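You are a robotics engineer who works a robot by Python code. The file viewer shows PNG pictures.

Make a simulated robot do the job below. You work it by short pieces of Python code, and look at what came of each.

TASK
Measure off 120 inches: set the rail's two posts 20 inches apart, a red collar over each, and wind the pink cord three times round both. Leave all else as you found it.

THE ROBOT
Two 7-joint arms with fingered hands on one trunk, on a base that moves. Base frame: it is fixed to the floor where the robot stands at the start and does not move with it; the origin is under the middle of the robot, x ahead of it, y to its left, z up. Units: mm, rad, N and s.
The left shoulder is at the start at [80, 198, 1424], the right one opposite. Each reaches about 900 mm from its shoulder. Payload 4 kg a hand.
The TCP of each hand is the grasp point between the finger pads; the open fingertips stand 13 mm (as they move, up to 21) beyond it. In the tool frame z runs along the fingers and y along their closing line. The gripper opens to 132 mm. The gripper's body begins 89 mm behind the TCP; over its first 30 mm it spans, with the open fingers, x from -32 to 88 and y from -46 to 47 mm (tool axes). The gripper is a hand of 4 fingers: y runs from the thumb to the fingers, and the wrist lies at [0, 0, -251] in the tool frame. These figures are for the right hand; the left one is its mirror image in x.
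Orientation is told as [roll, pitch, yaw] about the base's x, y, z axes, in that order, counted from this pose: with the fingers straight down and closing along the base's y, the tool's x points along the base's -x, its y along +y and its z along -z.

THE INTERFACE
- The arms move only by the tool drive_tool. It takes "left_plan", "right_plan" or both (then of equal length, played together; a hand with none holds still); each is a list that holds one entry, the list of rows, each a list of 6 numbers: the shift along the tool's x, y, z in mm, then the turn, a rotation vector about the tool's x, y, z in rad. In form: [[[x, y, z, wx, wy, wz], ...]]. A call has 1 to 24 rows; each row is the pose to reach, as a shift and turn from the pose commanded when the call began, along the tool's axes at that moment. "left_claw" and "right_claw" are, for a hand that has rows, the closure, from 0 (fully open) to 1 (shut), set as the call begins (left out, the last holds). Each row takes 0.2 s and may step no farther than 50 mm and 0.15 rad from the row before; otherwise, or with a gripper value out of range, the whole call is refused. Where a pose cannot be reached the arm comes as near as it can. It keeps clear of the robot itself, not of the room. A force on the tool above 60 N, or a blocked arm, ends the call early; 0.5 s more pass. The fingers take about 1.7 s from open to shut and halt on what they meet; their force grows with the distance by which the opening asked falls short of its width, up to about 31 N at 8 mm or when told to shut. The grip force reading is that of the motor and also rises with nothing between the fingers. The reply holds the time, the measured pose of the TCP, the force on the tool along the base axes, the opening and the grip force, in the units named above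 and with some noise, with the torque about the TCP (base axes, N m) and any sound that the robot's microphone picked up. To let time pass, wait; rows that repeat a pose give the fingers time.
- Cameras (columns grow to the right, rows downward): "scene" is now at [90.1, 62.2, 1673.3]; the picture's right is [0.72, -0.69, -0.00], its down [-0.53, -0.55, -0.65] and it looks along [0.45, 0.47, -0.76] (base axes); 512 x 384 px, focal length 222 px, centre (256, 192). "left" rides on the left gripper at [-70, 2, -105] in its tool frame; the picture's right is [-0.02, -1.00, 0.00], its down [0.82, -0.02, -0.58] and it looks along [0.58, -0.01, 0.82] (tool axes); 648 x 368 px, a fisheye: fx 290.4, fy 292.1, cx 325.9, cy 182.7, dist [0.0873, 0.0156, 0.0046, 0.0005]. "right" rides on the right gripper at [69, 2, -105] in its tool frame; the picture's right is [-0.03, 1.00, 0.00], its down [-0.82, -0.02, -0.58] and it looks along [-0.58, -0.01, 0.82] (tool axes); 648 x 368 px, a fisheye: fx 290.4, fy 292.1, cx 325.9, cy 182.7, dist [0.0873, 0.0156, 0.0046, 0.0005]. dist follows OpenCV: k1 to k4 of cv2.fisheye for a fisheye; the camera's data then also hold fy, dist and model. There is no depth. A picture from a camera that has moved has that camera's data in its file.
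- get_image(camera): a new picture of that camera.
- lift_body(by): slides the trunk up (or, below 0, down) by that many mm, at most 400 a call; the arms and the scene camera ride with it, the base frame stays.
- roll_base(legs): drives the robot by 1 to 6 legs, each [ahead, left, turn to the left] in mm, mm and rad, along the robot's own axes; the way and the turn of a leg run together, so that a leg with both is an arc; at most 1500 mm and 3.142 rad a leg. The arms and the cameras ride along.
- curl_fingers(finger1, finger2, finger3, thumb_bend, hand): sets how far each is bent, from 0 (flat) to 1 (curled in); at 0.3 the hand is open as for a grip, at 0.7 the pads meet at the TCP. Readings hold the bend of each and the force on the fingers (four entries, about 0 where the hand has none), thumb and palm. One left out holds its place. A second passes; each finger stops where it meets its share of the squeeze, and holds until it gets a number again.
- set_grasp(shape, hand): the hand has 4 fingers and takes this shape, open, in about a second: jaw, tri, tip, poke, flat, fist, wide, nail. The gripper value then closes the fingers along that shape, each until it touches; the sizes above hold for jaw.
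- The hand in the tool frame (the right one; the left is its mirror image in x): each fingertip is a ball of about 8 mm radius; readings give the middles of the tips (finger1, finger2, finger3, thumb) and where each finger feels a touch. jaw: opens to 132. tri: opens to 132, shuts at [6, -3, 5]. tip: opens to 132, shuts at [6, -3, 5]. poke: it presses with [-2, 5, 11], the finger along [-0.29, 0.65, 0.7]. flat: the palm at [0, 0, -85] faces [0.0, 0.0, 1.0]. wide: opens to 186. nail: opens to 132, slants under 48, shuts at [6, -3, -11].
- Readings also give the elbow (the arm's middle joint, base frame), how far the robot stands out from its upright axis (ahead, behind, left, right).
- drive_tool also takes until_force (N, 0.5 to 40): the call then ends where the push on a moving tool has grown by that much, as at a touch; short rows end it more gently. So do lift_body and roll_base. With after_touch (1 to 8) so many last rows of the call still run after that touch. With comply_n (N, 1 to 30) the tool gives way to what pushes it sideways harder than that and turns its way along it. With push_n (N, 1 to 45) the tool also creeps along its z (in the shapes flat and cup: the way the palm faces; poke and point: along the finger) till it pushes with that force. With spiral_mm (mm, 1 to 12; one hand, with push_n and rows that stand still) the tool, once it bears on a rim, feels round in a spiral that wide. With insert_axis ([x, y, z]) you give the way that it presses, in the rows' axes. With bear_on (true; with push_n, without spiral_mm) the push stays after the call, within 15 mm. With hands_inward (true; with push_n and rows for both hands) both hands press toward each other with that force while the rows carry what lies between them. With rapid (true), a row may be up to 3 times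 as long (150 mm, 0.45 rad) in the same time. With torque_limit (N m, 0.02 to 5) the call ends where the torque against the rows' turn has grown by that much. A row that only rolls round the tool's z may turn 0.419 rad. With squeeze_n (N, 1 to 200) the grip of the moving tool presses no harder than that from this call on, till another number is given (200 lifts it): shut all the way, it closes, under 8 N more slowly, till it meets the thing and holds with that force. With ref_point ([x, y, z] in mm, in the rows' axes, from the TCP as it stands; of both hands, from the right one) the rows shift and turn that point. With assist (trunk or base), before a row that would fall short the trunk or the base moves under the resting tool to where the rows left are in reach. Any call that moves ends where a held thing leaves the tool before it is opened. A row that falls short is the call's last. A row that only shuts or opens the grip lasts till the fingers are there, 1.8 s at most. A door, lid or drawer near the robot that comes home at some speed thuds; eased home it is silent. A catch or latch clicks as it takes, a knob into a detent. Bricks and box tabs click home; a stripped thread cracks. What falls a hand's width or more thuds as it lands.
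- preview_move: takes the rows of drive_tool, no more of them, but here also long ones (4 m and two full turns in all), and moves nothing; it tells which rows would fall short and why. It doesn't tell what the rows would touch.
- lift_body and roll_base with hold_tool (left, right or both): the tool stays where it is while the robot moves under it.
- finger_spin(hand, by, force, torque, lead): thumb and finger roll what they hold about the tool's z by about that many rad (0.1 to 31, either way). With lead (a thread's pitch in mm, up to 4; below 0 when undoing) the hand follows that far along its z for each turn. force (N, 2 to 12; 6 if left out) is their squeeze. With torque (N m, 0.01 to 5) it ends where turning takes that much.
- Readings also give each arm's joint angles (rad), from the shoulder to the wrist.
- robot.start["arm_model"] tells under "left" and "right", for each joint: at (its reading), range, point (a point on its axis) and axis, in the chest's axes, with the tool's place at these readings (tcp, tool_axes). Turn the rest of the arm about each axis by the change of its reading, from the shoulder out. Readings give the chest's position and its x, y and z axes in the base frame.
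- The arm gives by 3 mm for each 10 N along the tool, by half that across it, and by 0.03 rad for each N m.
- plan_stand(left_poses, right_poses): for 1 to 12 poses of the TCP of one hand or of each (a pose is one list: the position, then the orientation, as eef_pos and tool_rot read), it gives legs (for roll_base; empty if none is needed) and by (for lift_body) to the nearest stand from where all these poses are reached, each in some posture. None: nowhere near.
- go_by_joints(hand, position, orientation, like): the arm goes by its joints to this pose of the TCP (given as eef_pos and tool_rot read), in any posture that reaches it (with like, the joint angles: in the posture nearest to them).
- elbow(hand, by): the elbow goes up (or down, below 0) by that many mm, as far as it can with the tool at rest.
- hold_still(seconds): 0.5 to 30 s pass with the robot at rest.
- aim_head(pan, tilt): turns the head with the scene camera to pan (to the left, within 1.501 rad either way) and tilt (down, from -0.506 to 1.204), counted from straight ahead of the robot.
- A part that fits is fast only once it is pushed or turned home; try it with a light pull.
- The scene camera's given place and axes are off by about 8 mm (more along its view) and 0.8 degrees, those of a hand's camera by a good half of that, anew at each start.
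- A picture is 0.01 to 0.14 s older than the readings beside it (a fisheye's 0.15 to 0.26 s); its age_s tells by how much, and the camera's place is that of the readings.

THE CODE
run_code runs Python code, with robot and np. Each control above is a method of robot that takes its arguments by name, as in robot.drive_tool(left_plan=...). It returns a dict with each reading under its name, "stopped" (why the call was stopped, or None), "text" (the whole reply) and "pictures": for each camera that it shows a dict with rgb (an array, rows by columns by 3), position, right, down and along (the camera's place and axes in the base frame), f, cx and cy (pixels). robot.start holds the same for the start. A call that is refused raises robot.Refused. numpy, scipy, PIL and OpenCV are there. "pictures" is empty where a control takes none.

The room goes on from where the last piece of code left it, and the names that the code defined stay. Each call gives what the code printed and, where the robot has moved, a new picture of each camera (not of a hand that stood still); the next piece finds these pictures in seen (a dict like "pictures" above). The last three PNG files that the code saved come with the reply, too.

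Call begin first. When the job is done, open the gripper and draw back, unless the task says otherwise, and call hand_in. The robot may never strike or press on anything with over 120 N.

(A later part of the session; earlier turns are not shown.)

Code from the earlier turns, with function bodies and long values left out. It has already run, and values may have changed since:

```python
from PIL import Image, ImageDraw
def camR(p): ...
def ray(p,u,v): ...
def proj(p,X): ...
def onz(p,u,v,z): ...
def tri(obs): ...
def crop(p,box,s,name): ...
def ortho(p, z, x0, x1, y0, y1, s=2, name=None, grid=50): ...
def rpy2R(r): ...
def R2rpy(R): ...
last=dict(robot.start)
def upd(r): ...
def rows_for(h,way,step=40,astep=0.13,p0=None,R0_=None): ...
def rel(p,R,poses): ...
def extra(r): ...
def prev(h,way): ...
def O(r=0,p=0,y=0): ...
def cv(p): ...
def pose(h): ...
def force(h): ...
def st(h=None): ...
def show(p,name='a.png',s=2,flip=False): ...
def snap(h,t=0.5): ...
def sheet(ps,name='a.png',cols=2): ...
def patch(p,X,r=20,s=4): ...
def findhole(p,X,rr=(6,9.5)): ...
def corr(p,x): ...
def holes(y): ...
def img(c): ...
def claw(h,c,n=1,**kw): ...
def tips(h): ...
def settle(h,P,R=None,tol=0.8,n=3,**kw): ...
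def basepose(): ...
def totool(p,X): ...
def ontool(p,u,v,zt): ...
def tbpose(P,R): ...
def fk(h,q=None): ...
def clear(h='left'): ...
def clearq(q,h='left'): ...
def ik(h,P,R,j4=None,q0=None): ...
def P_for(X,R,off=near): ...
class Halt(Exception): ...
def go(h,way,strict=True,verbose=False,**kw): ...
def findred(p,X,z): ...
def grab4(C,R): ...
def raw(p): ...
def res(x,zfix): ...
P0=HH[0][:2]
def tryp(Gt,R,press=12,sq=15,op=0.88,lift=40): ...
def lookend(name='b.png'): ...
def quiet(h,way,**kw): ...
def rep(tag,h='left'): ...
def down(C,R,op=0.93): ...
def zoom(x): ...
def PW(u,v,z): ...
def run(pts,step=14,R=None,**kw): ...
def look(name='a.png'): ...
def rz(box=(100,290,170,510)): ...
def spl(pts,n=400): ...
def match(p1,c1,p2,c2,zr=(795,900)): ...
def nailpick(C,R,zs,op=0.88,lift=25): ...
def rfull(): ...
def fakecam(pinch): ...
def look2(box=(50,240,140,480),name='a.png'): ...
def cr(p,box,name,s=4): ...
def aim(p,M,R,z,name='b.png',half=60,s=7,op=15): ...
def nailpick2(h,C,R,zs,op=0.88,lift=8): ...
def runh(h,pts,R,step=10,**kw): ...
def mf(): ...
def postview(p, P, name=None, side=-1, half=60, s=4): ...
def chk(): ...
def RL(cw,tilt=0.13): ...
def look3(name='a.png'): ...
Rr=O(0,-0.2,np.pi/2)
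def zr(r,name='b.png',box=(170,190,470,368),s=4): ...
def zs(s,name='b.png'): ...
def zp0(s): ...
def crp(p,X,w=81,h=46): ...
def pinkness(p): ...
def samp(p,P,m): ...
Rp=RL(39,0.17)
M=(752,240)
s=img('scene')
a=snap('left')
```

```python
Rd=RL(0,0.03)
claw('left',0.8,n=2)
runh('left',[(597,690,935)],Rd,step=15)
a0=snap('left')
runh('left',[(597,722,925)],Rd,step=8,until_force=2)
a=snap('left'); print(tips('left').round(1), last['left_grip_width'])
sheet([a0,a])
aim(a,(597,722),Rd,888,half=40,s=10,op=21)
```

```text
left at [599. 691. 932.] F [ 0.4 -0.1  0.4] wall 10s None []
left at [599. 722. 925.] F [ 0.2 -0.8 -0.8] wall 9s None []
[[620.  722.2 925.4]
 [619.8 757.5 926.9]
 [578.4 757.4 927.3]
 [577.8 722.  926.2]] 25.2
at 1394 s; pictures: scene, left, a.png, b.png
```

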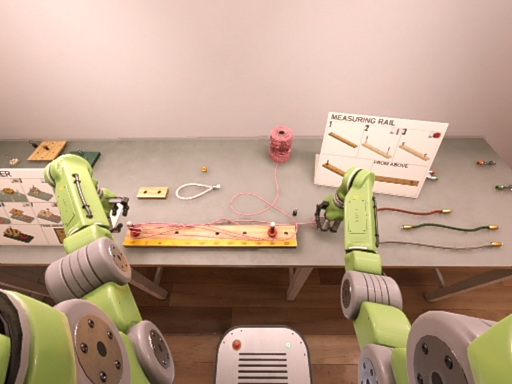

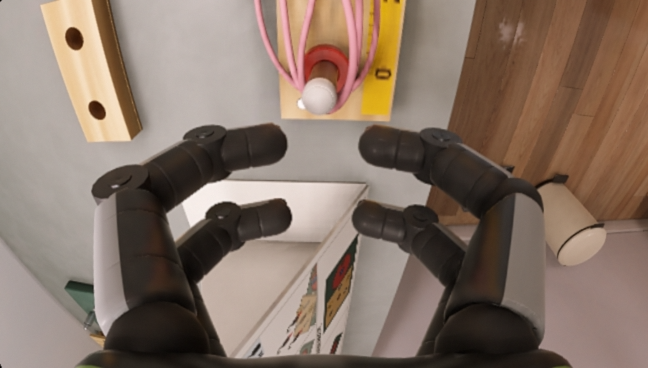

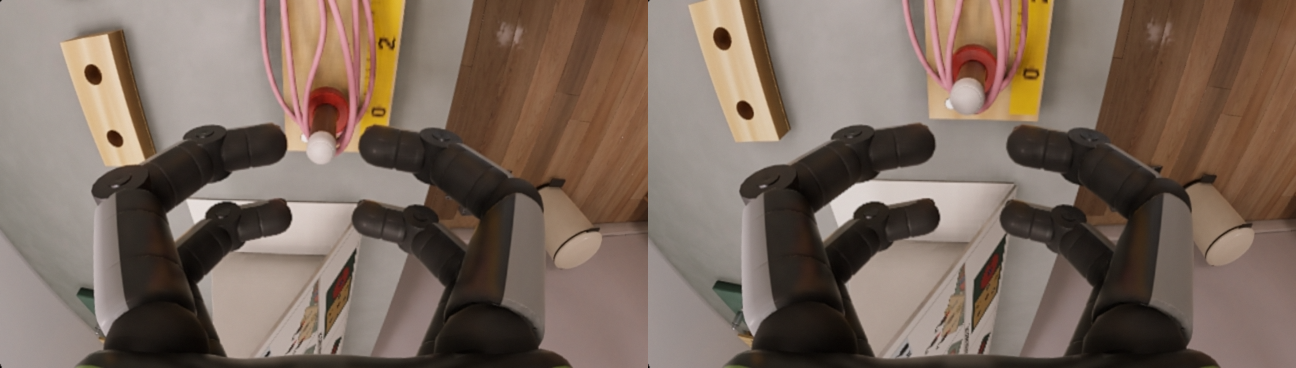

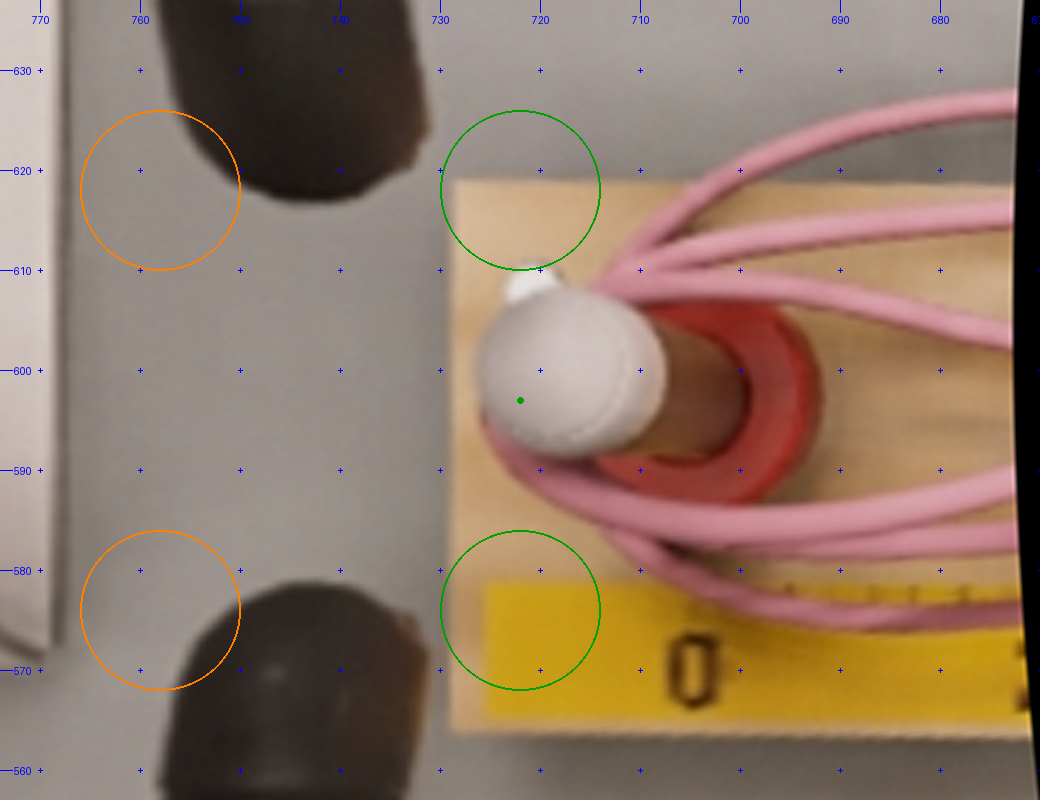

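```python
Rd=RL(0,0.0)
runh('left',[(598,658,925)],Rd,step=12)
claw('left',1.0,n=3)
a0=snap('left'); print(tips('left').round(1))
runh('left',[(598,658,885)],Rd,step=4,until_force=1.8)
a1=snap('left'); print(tips('left').round(1))
runh('left',[(598,658,868)],Rd,step=3,until_force=1.8)
a2=snap('left'); s=img('scene')
sheet([a0,a1,a2,zp0(s)])
```

```text
left at [597. 656. 924.] F [ 0.2 -1.1 -0.3] wall 9s None []
[[599.8 657.1 924.7]
 [600.4 691.5 923.7]
 [591.6 692.7 924.2]
 [589.1 656.1 924.7]]
left at [598. 660. 886.] F [-0.3  0.1 -0.1] wall 14s None []
[[603.1 660.4 885.9]
 [603.7 694.8 884.9]
 [594.9 696.  885.4]
 [592.4 659.4 885.9]]
left at [596. 658. 869.] F [-0.3 -0.  -0.2] wall 9s None []
at 1403 s; pictures: scene, left, a.png
```

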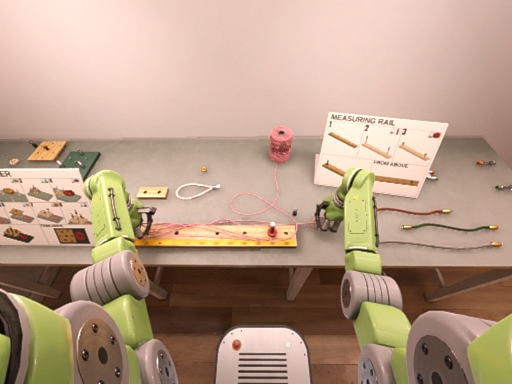

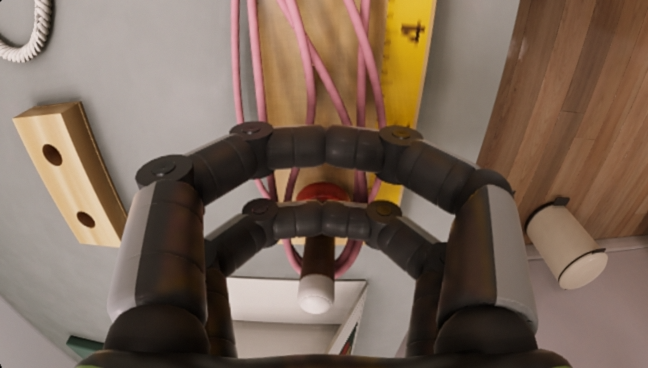

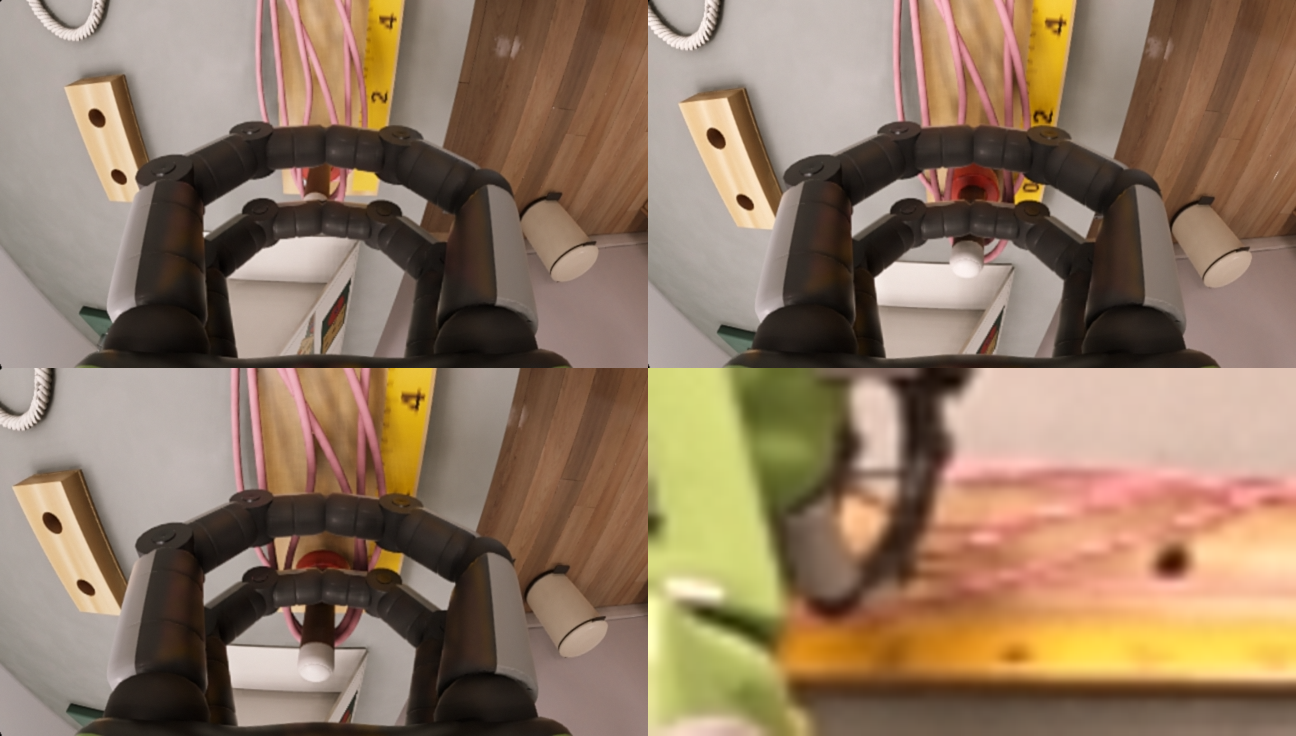

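```python
runh('left',[(598,657,849)],Rd,step=2.5,until_force=1.8)
a0=snap('left',t=1.5); print(tips('left').round(1))
runh('left',[(598,655,875)],Rd,step=3,until_force=1.8)
a1=snap('left')
runh('left',[(598,600,885)],Rd,step=10,until_force=1.8)
a2=snap('left',t=1.0)
sheet([a0,a1,a2]); postview(a2,P0,'b.png',half=80,s=6)
```

```text
left at [596. 656. 850.] F [0.1 0.2 0.8] wall 11s None []
[[601.3 656.7 850. ]
 [601.9 691.1 848.9]
 [593.1 692.2 849.3]
 [590.6 655.6 849.9]]
left at [598. 656. 875.] F [-0.5 -0.6  0.4] wall 9s None []
left at [597. 600. 885.] F [ 0.4  0.3 -0.1] wall 12s None []
at 1413 s; pictures: scene, left, a.png, b.png
```

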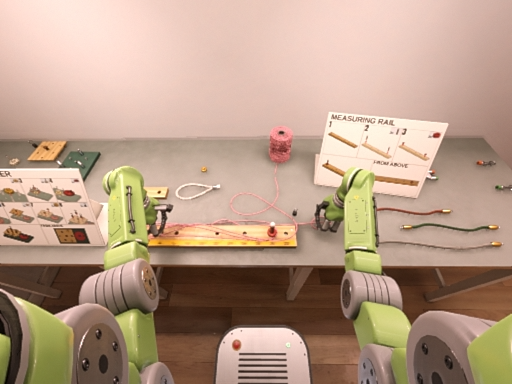

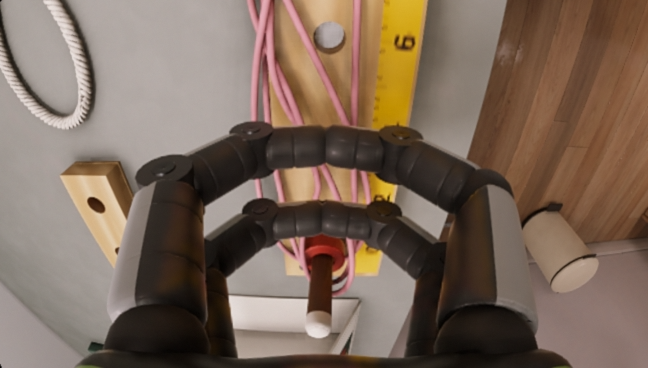

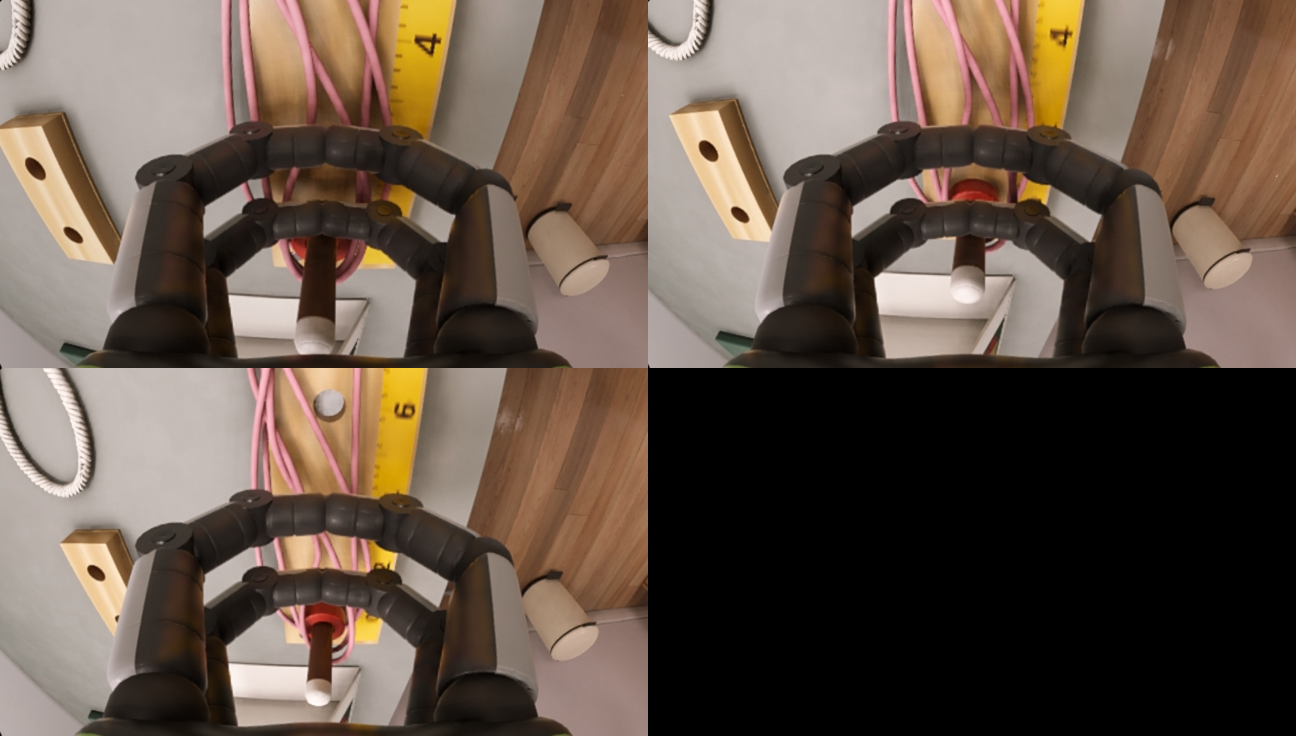

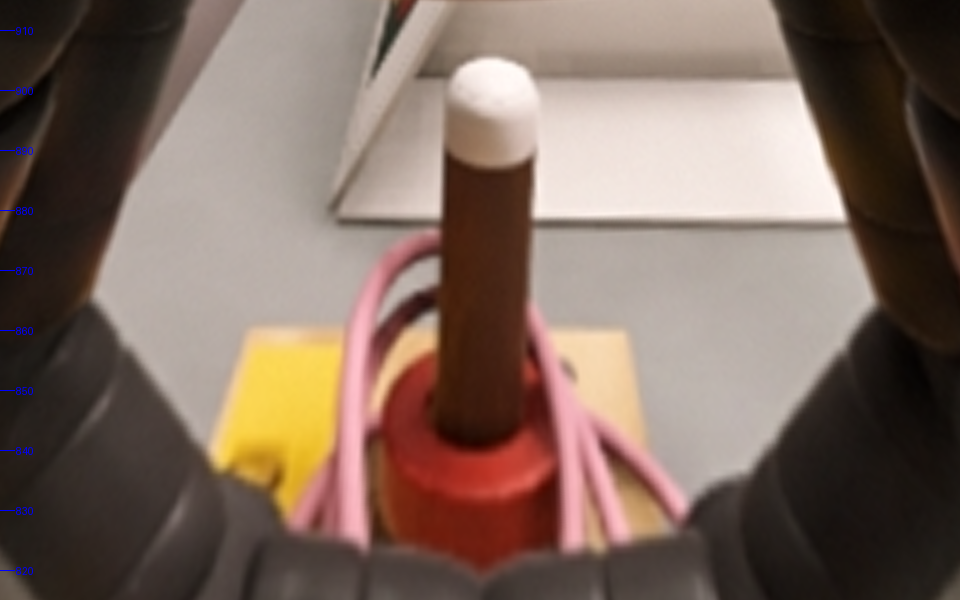

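```python
runh('left',[(620,590,930),(730,330,940)],RL(30,0.1),step=30)
claw('left',0.88,n=2)
Rp=RL(39,0.17); M=(752,240)
runh('left',[(748,245,900),(752,240,850)],Rp,step=15)
a=snap('left'); aim(a,M,Rp,805); postview(a,P0,'c.png',half=80,s=5)
```

```text
left at [726. 328. 940.] F [ 0.1  0.3 -0.3] wall 20s None []
left at [752. 240. 852.] F [0.7 0.2 0.5] wall 13s None []
at 1422 s; pictures: scene, left, b.png, c.png
```

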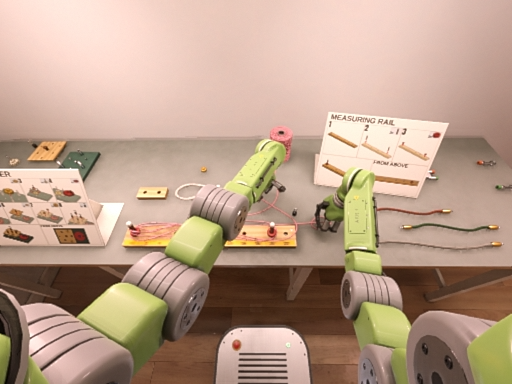

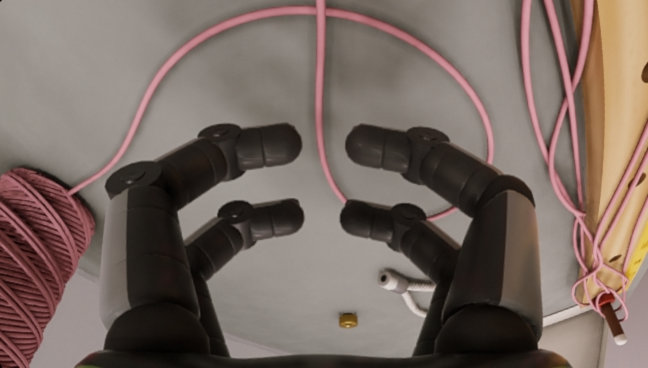

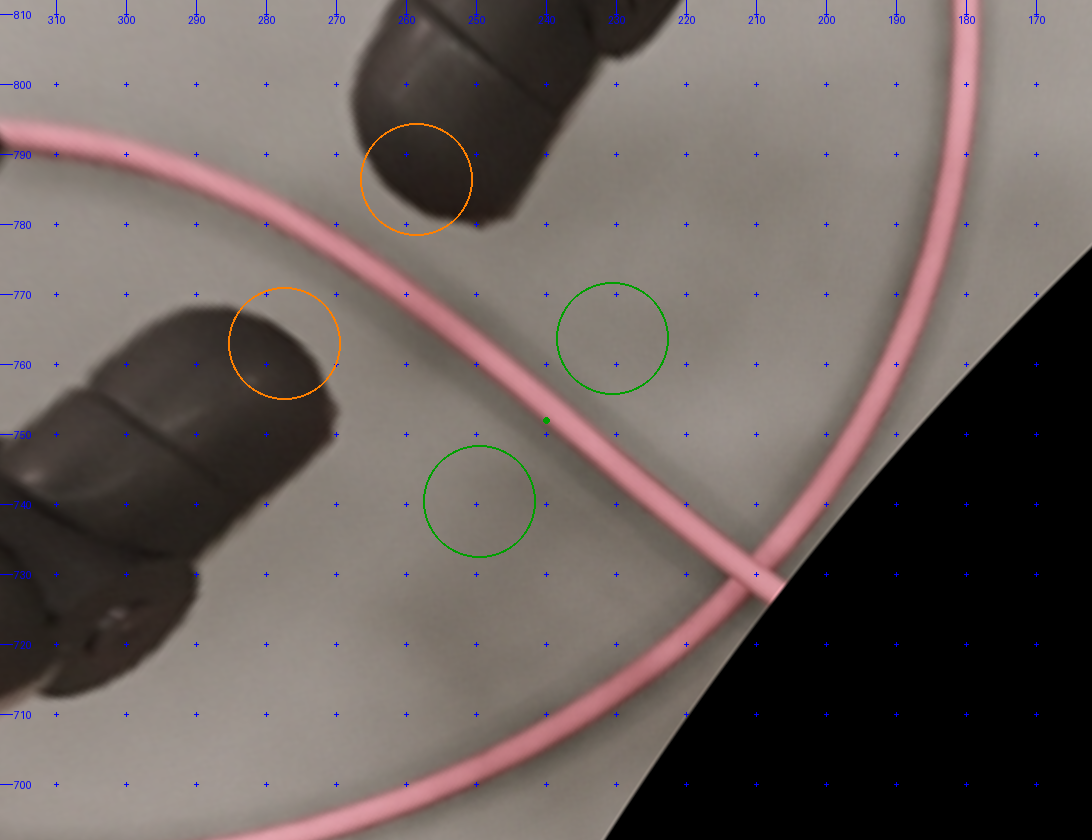

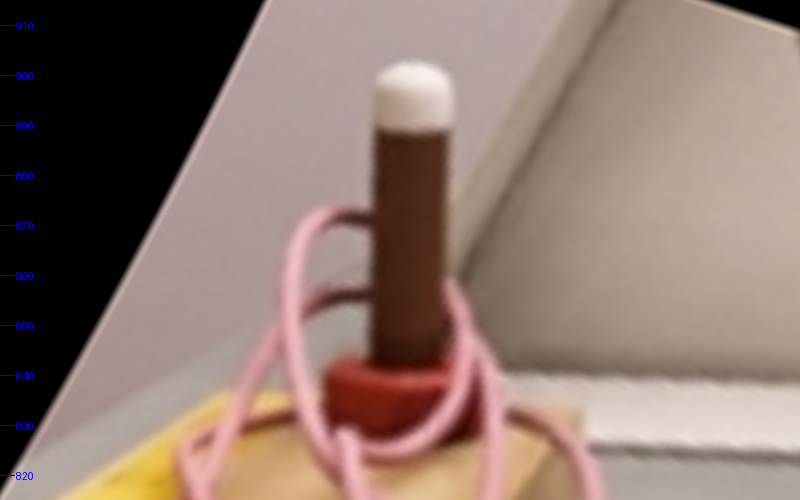

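```python
v0=postview(a,P0,half=60,s=5)
upd(robot.hold_still(seconds=15))
a=snap('left'); v1=postview(a,P0,half=60,s=5)
Image.fromarray(np.hstack([v0,v1])).save('b.png')
```

```text
at 1438 s; pictures: scene, b.png
```

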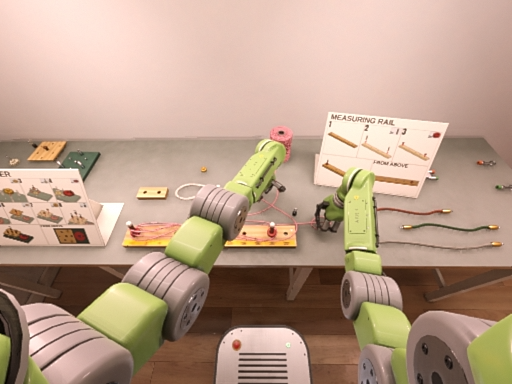

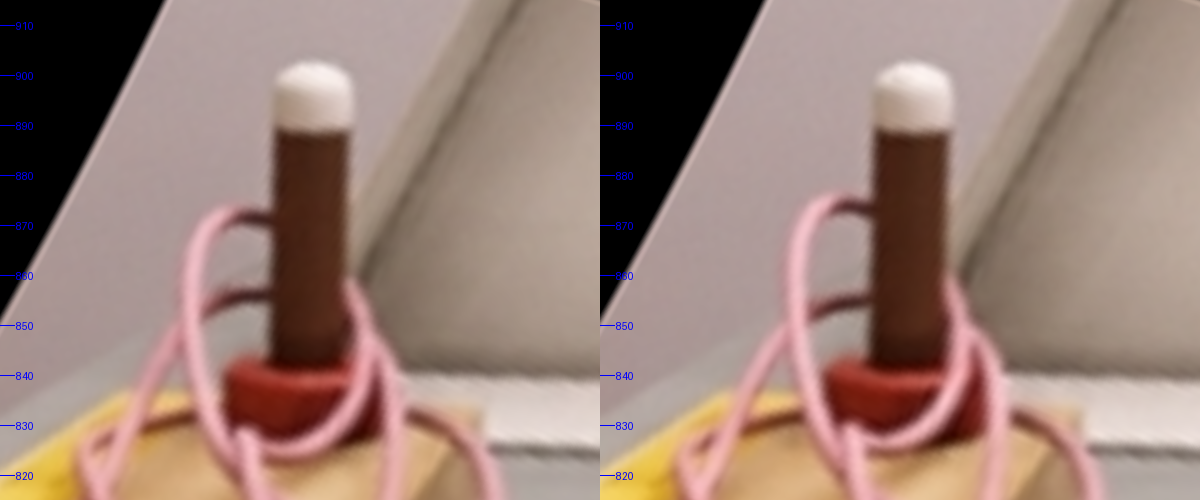

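```python
M=(753,240)
runh('left',[(M[0],M[1],828)],Rp,step=8,until_force=2)
nailpick2('left',M,Rp,807,lift=20)
runh('left',[(752,240,852)],Rp,step=6,until_force=2)
a=snap('left'); v2=postview(a,P0,half=60,s=5)
Image.fromarray(np.hstack([v1,v2])).save('b.png')
```

```text
left at [752. 239. 827.] F [0.1 0.7 0.3] wall 5s None []
down tipz [808.4 807.7] y [ 15.8 -16.1] F [ 1.3 -0.3  2.9] ff [0.7, 0.0, 0.0, 0.0, 1.4, 0.0] gf 0.0 w 16.0
press tipz [809.  807.4] y [ 16.5 -14.8] F [0.1 0.7 4.5] ff [0.8, 0.0, 0.0, 0.0, 3.3, 0.0] gf 0.1 w 15.0
shut tipz [808.3 807.7] y [ 6. -9.] F [-0.8 -0.1  5.7] ff [2.0, 0.0, 0.1, 0.1, 3.9, 0.0] gf 4.9 w 0.3
up tipz [815. 816.] y [ 6. -8.] F [ 0.  -0.3 -0.3] ff [0.0, 0.0, 0.0, 0.0, 0.1, 0.1] gf 11.4 w 0.3
up tipz [835.2 836.2] y [ 6. -8.] F [-0.7  0.2 -0.5] ff [0.0, 0.1, 0.1, 0.1, 0.1, 0.0] gf 11.5 w 0.3
left at [751. 242. 852.] F [-0.8  0.6 -0.2] wall 4s None []
at 1453 s; pictures: scene, left, a.png, b.png
```

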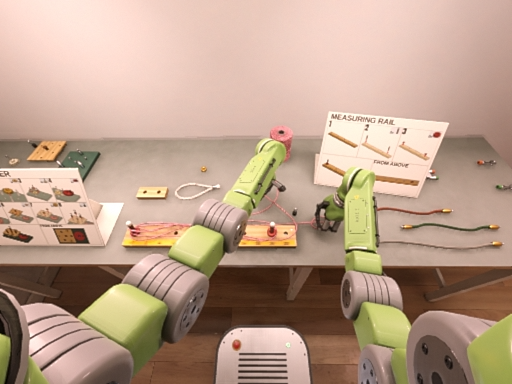

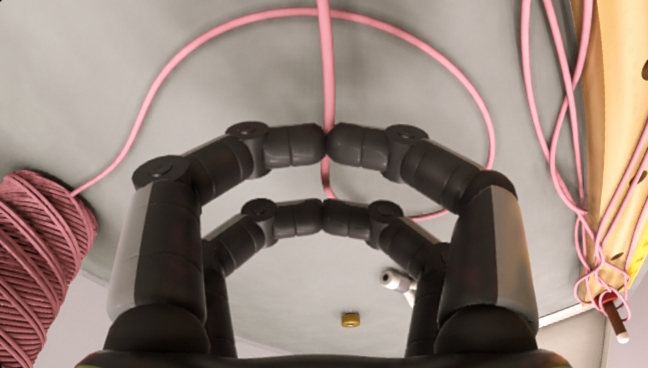

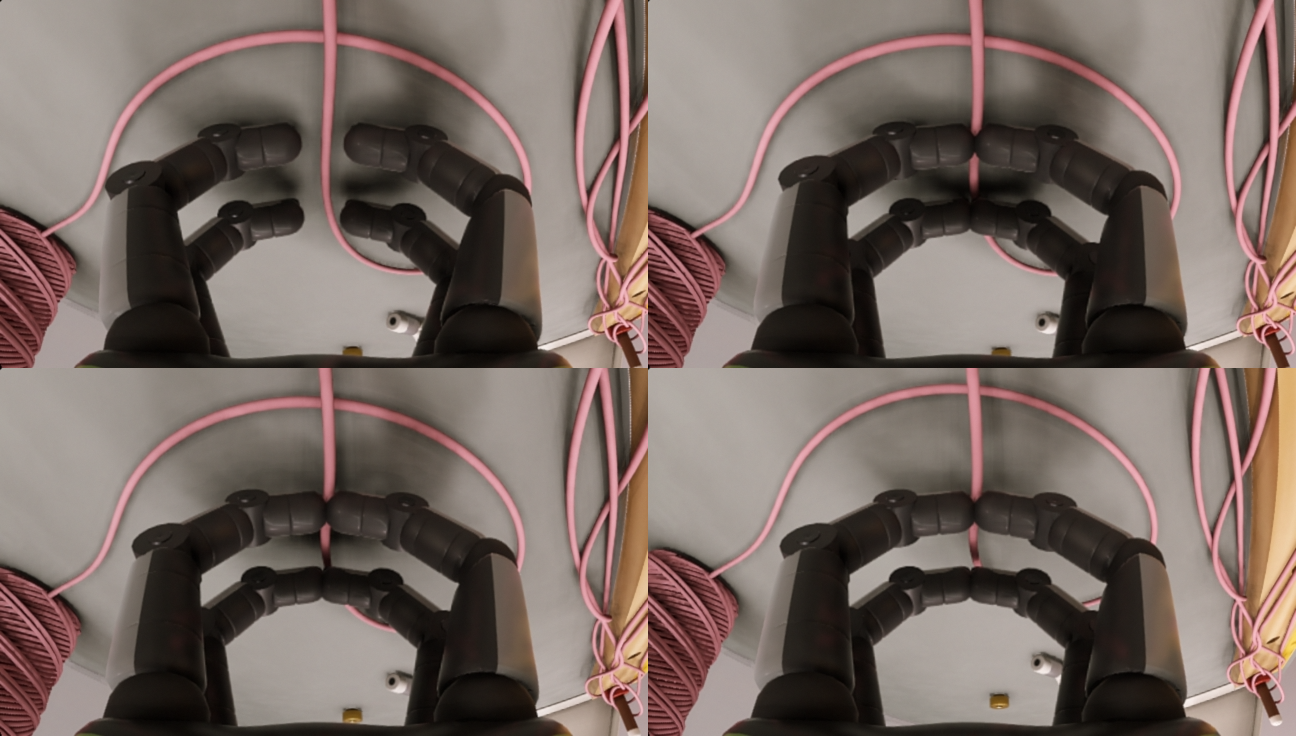

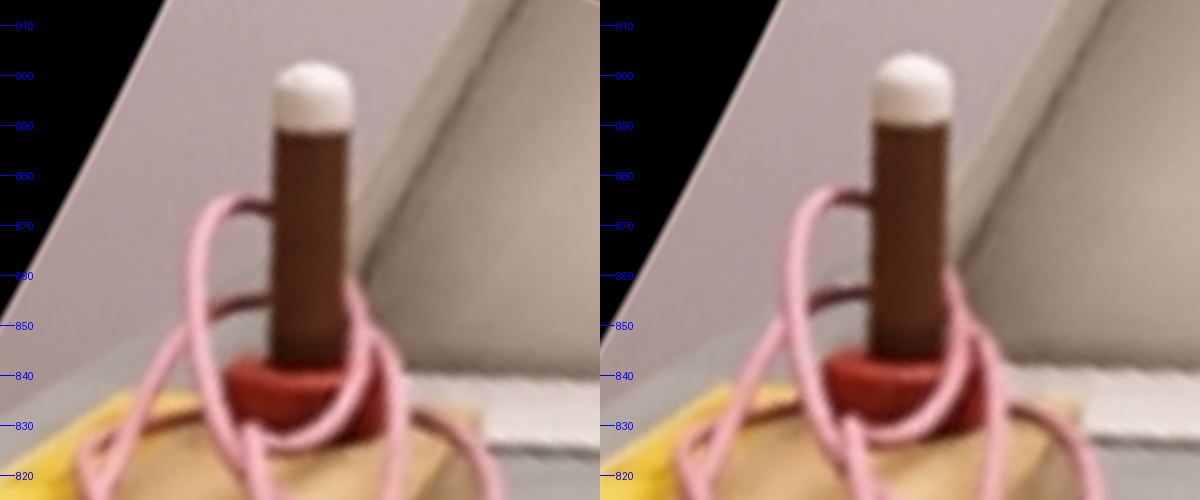

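```python
runh('left',[(755,290,860)],RL(35,0.17),step=5,until_force=1.5)
r1=img('right')
runh('left',[(760,330,858)],RL(30,0.17),step=5,until_force=1.5)
l,r,s=look3(); 
zz=lambda r: np.array(Image.fromarray(r['rgb'][230:368,200:440][::-1,::-1]).resize((648,368),Image.BICUBIC))
sheet([zz(r1),zz(r),l,np.array(Image.fromarray(s['rgb'][190:260,215:338]).resize((648,368),Image.BICUBIC))],name='b.png')
```

```text
left at [751. 287. 859.] F [-0.5  0.2  0.6] wall 10s None []
left at [760. 330. 856.] F [ 0.2 -0.4 -0.1] wall 12s None []
at 1458 s; pictures: scene, left, a.png, b.png
```

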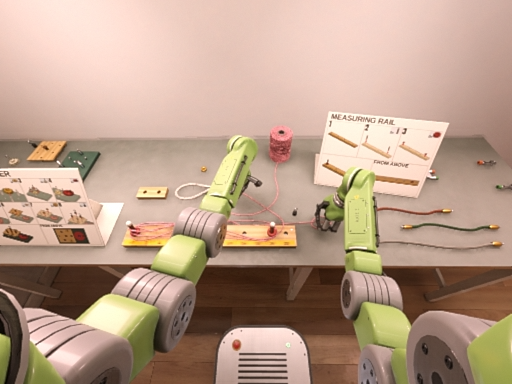

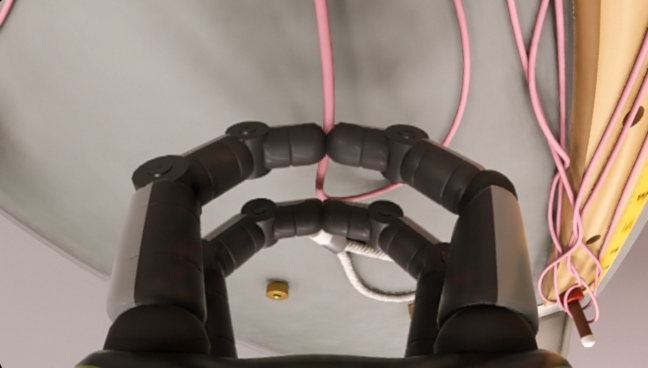

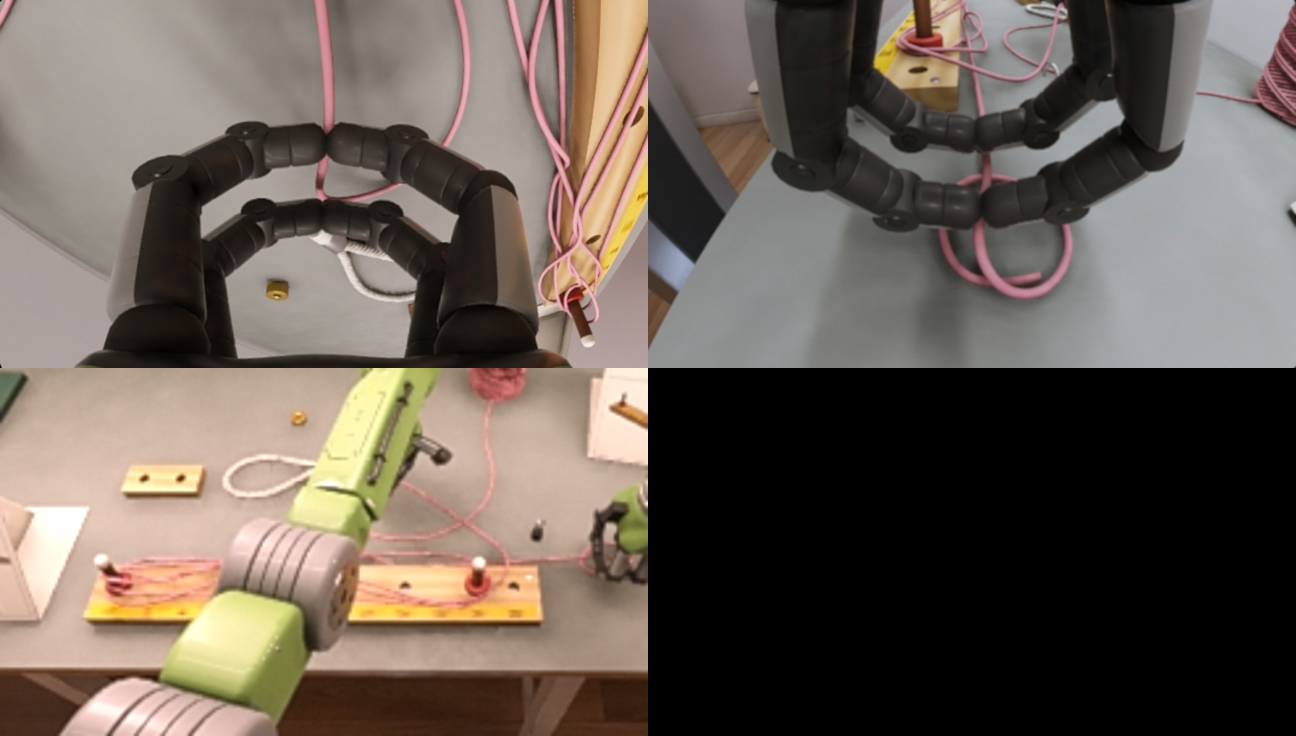

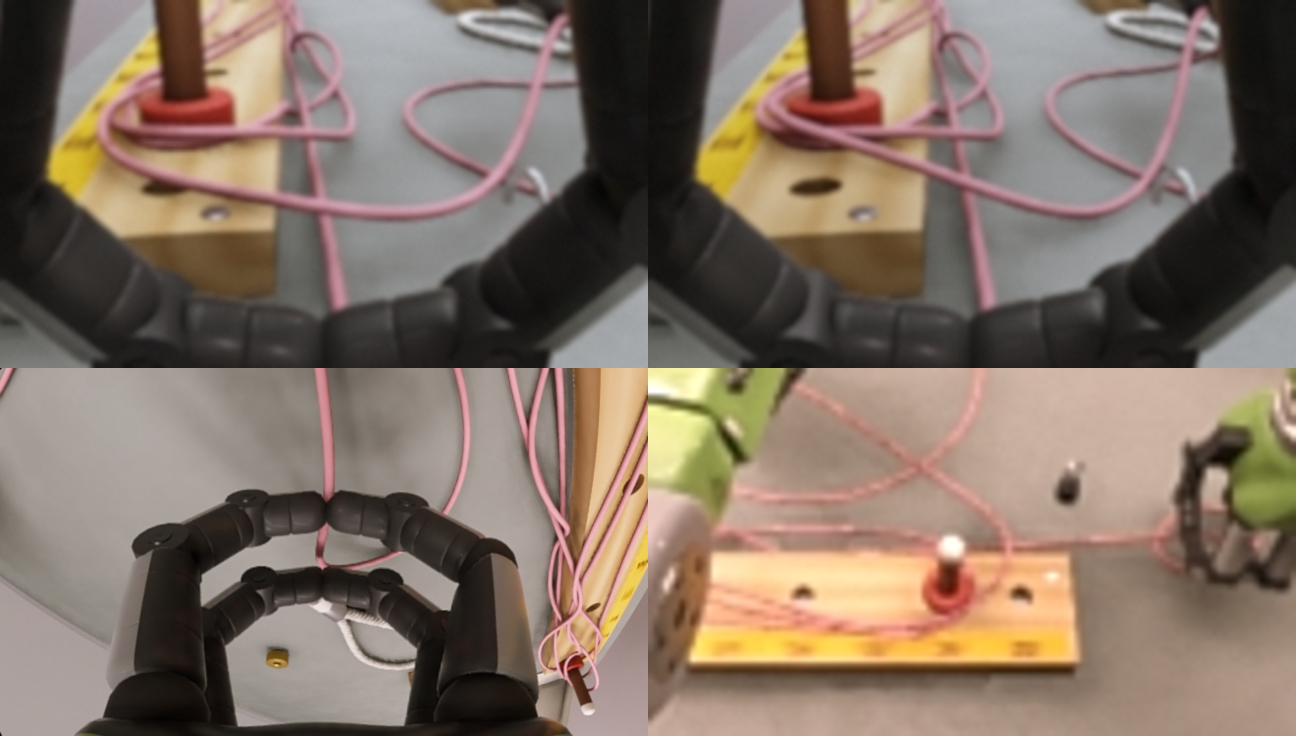

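```python
r1=r
runh('left',[(752,372,848)],RL(25,0.17),step=4,until_force=1.5)
l,r,s=look3(); 
zn=lambda s: np.array(Image.fromarray(s['rgb'][190:260,215:338]).resize((648,368),Image.BICUBIC))
sheet([zz(r1),zz(r),l,zn(s)],name='a.png'); postview(l,P0,'b.png',half=80,s=5); print(mf())
```

```text
left at [753. 371. 848.] F [0.3 0.5 0.1] wall 11s None []
(array([-0.3 ,  0.05,  0.2 ]), array([-0.01,  0.51,  0.3 ]), [-0.01, 0.03, -0.21], [0.01, 0.16, 0.07])
at 1463 s; pictures: scene, left, a.png, b.png
```

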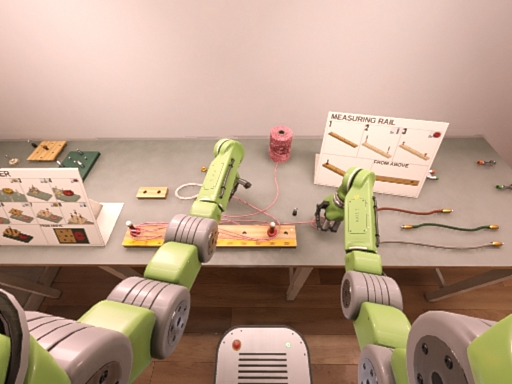

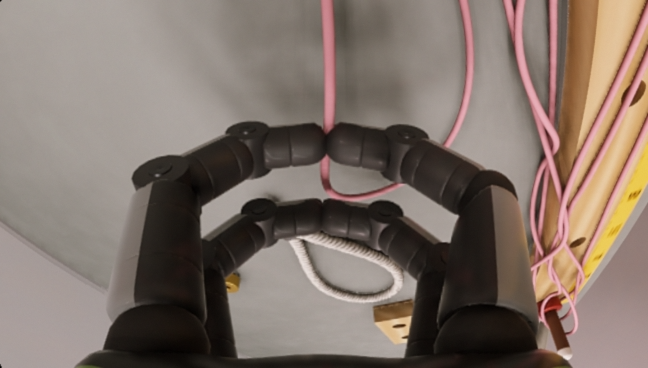

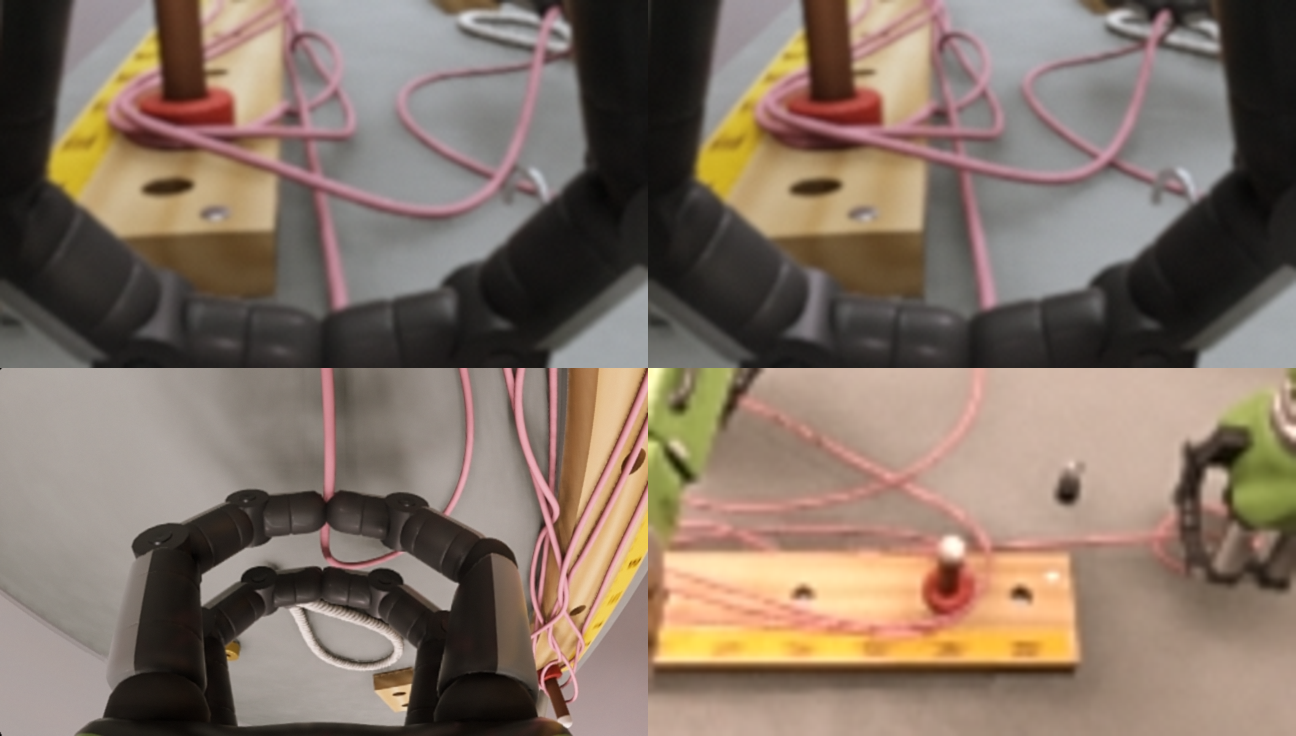

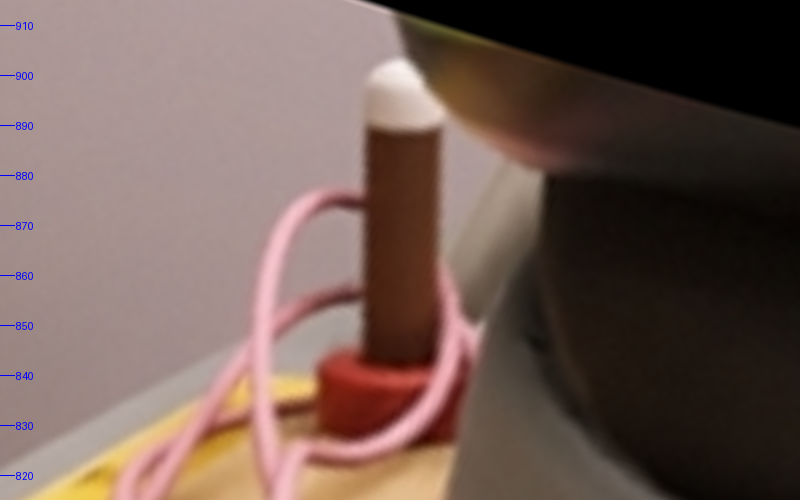

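```python
r1=r
runh('left',[(742,392,838),(742,394,820)],RL(22,0.17),step=4,until_force=1.5)
a1=snap('left'); r1=img('right')
claw('left',0.8,n=4)
p,R=pose('left'); quiet('left',[(p+[0,0,40],None)],step=6,until_force=2); rep('up','left')
l,r,s=look3()
sheet([zz(r1),zz(r),l,zn(s)],name='a.png'); postview(l,P0,'b.png',half=80,s=5)
```

```text
left at [739. 393. 819.] F [ 0.3 -0.4 -1. ] wall 9s None []
up tipz [860.  857.9] y [ 20.4 -20.9] F [-0.6  0.   0.2] ff [0.1, 0.0, 0.0, 0.1, 0.1, 0.0] gf 0.2 w 24.6
at 1470 s; pictures: scene, left, a.png, b.png
```

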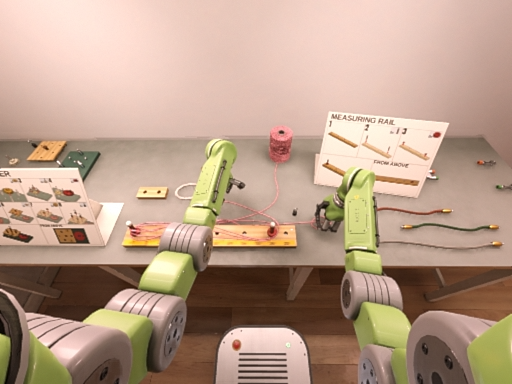

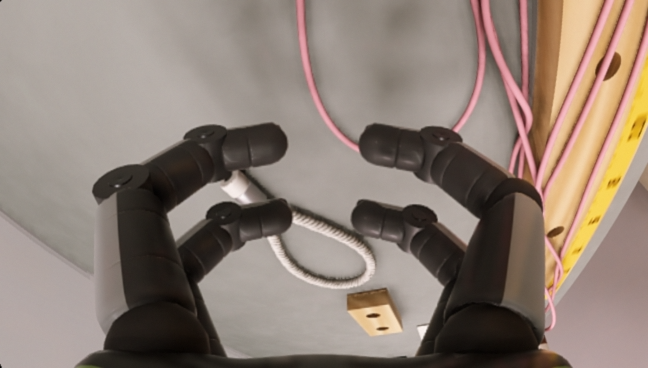

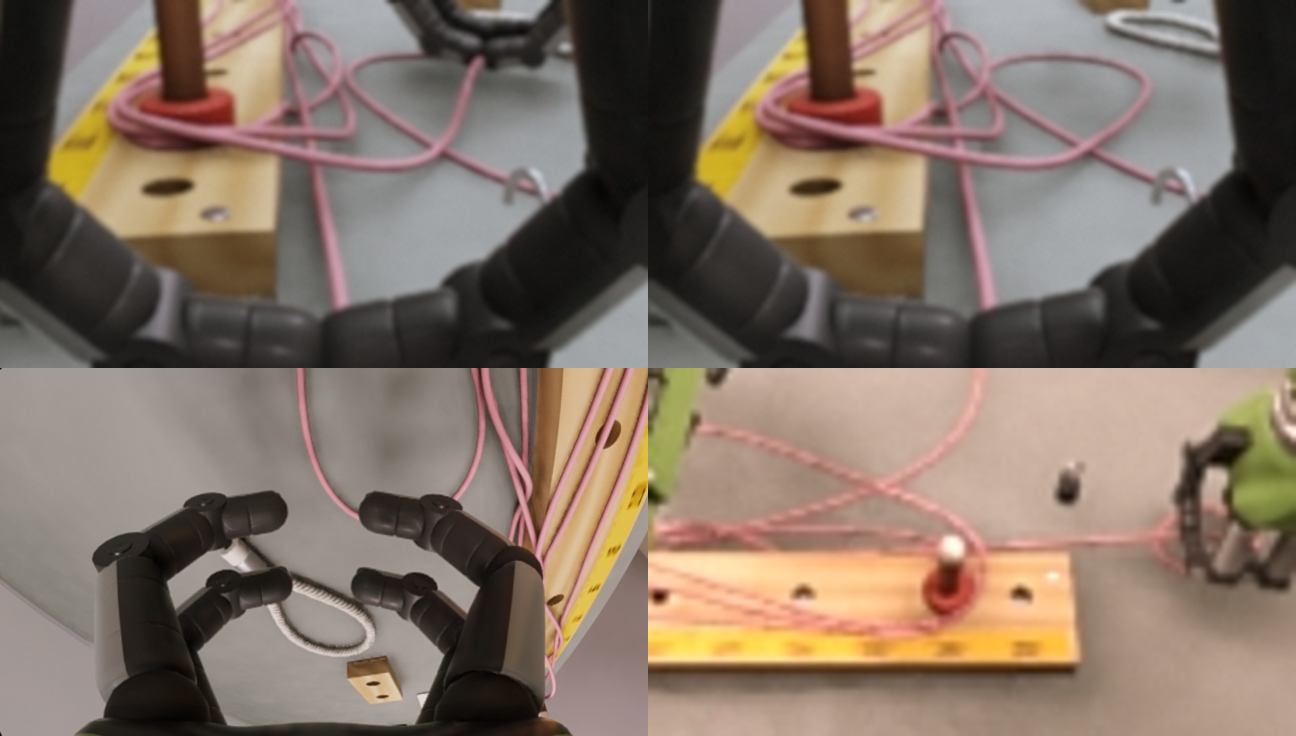

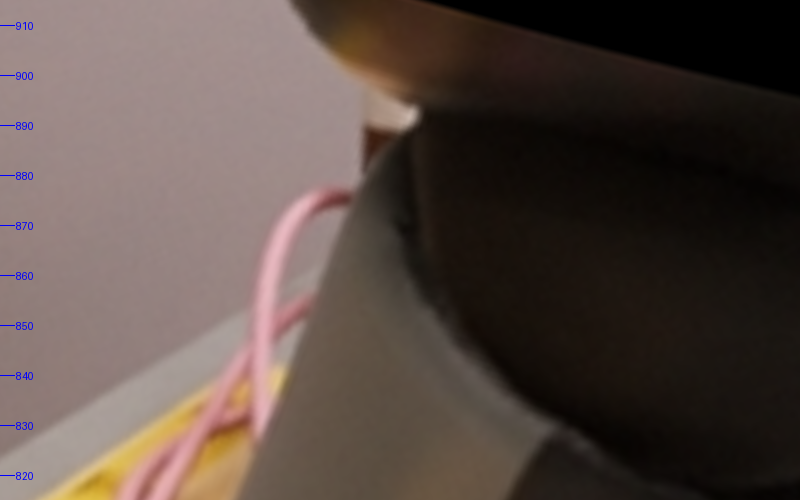

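```python
runh('left',[(742,394,930)],RL(22,0.17),step=15)
runh('right',[(637,10,822)],Rr,step=3,until_force=1.5)
b1=snap('right')
claw('right',0.8,n=5)
b2=snap('right')
p,R=pose('right'); quiet('right',[(p+[0,0,30],None)],step=4,until_force=2); rep('up','right')
b3=snap('right'); s=img('scene')
sheet([b1['rgb'][::-1,::-1],b2['rgb'][::-1,::-1],b3['rgb'][::-1,::-1],zn(s)])
```

```text
left at [740. 394. 930.] F [-0.  -0.6  0.2] wall 4s None []
right at [639.  11. 822.] F [0.3 1.  0. ] wall 5s None []
up tipz [851.5 850.1] y [ 20.4 -21.8] F [ 0.2 -0.2  0. ] ff [0.0, 0.1, 0.1, 0.0, 0.0, 0.0] gf 0.0 w 25.5
at 1479 s; pictures: scene, right, left, a.png
```

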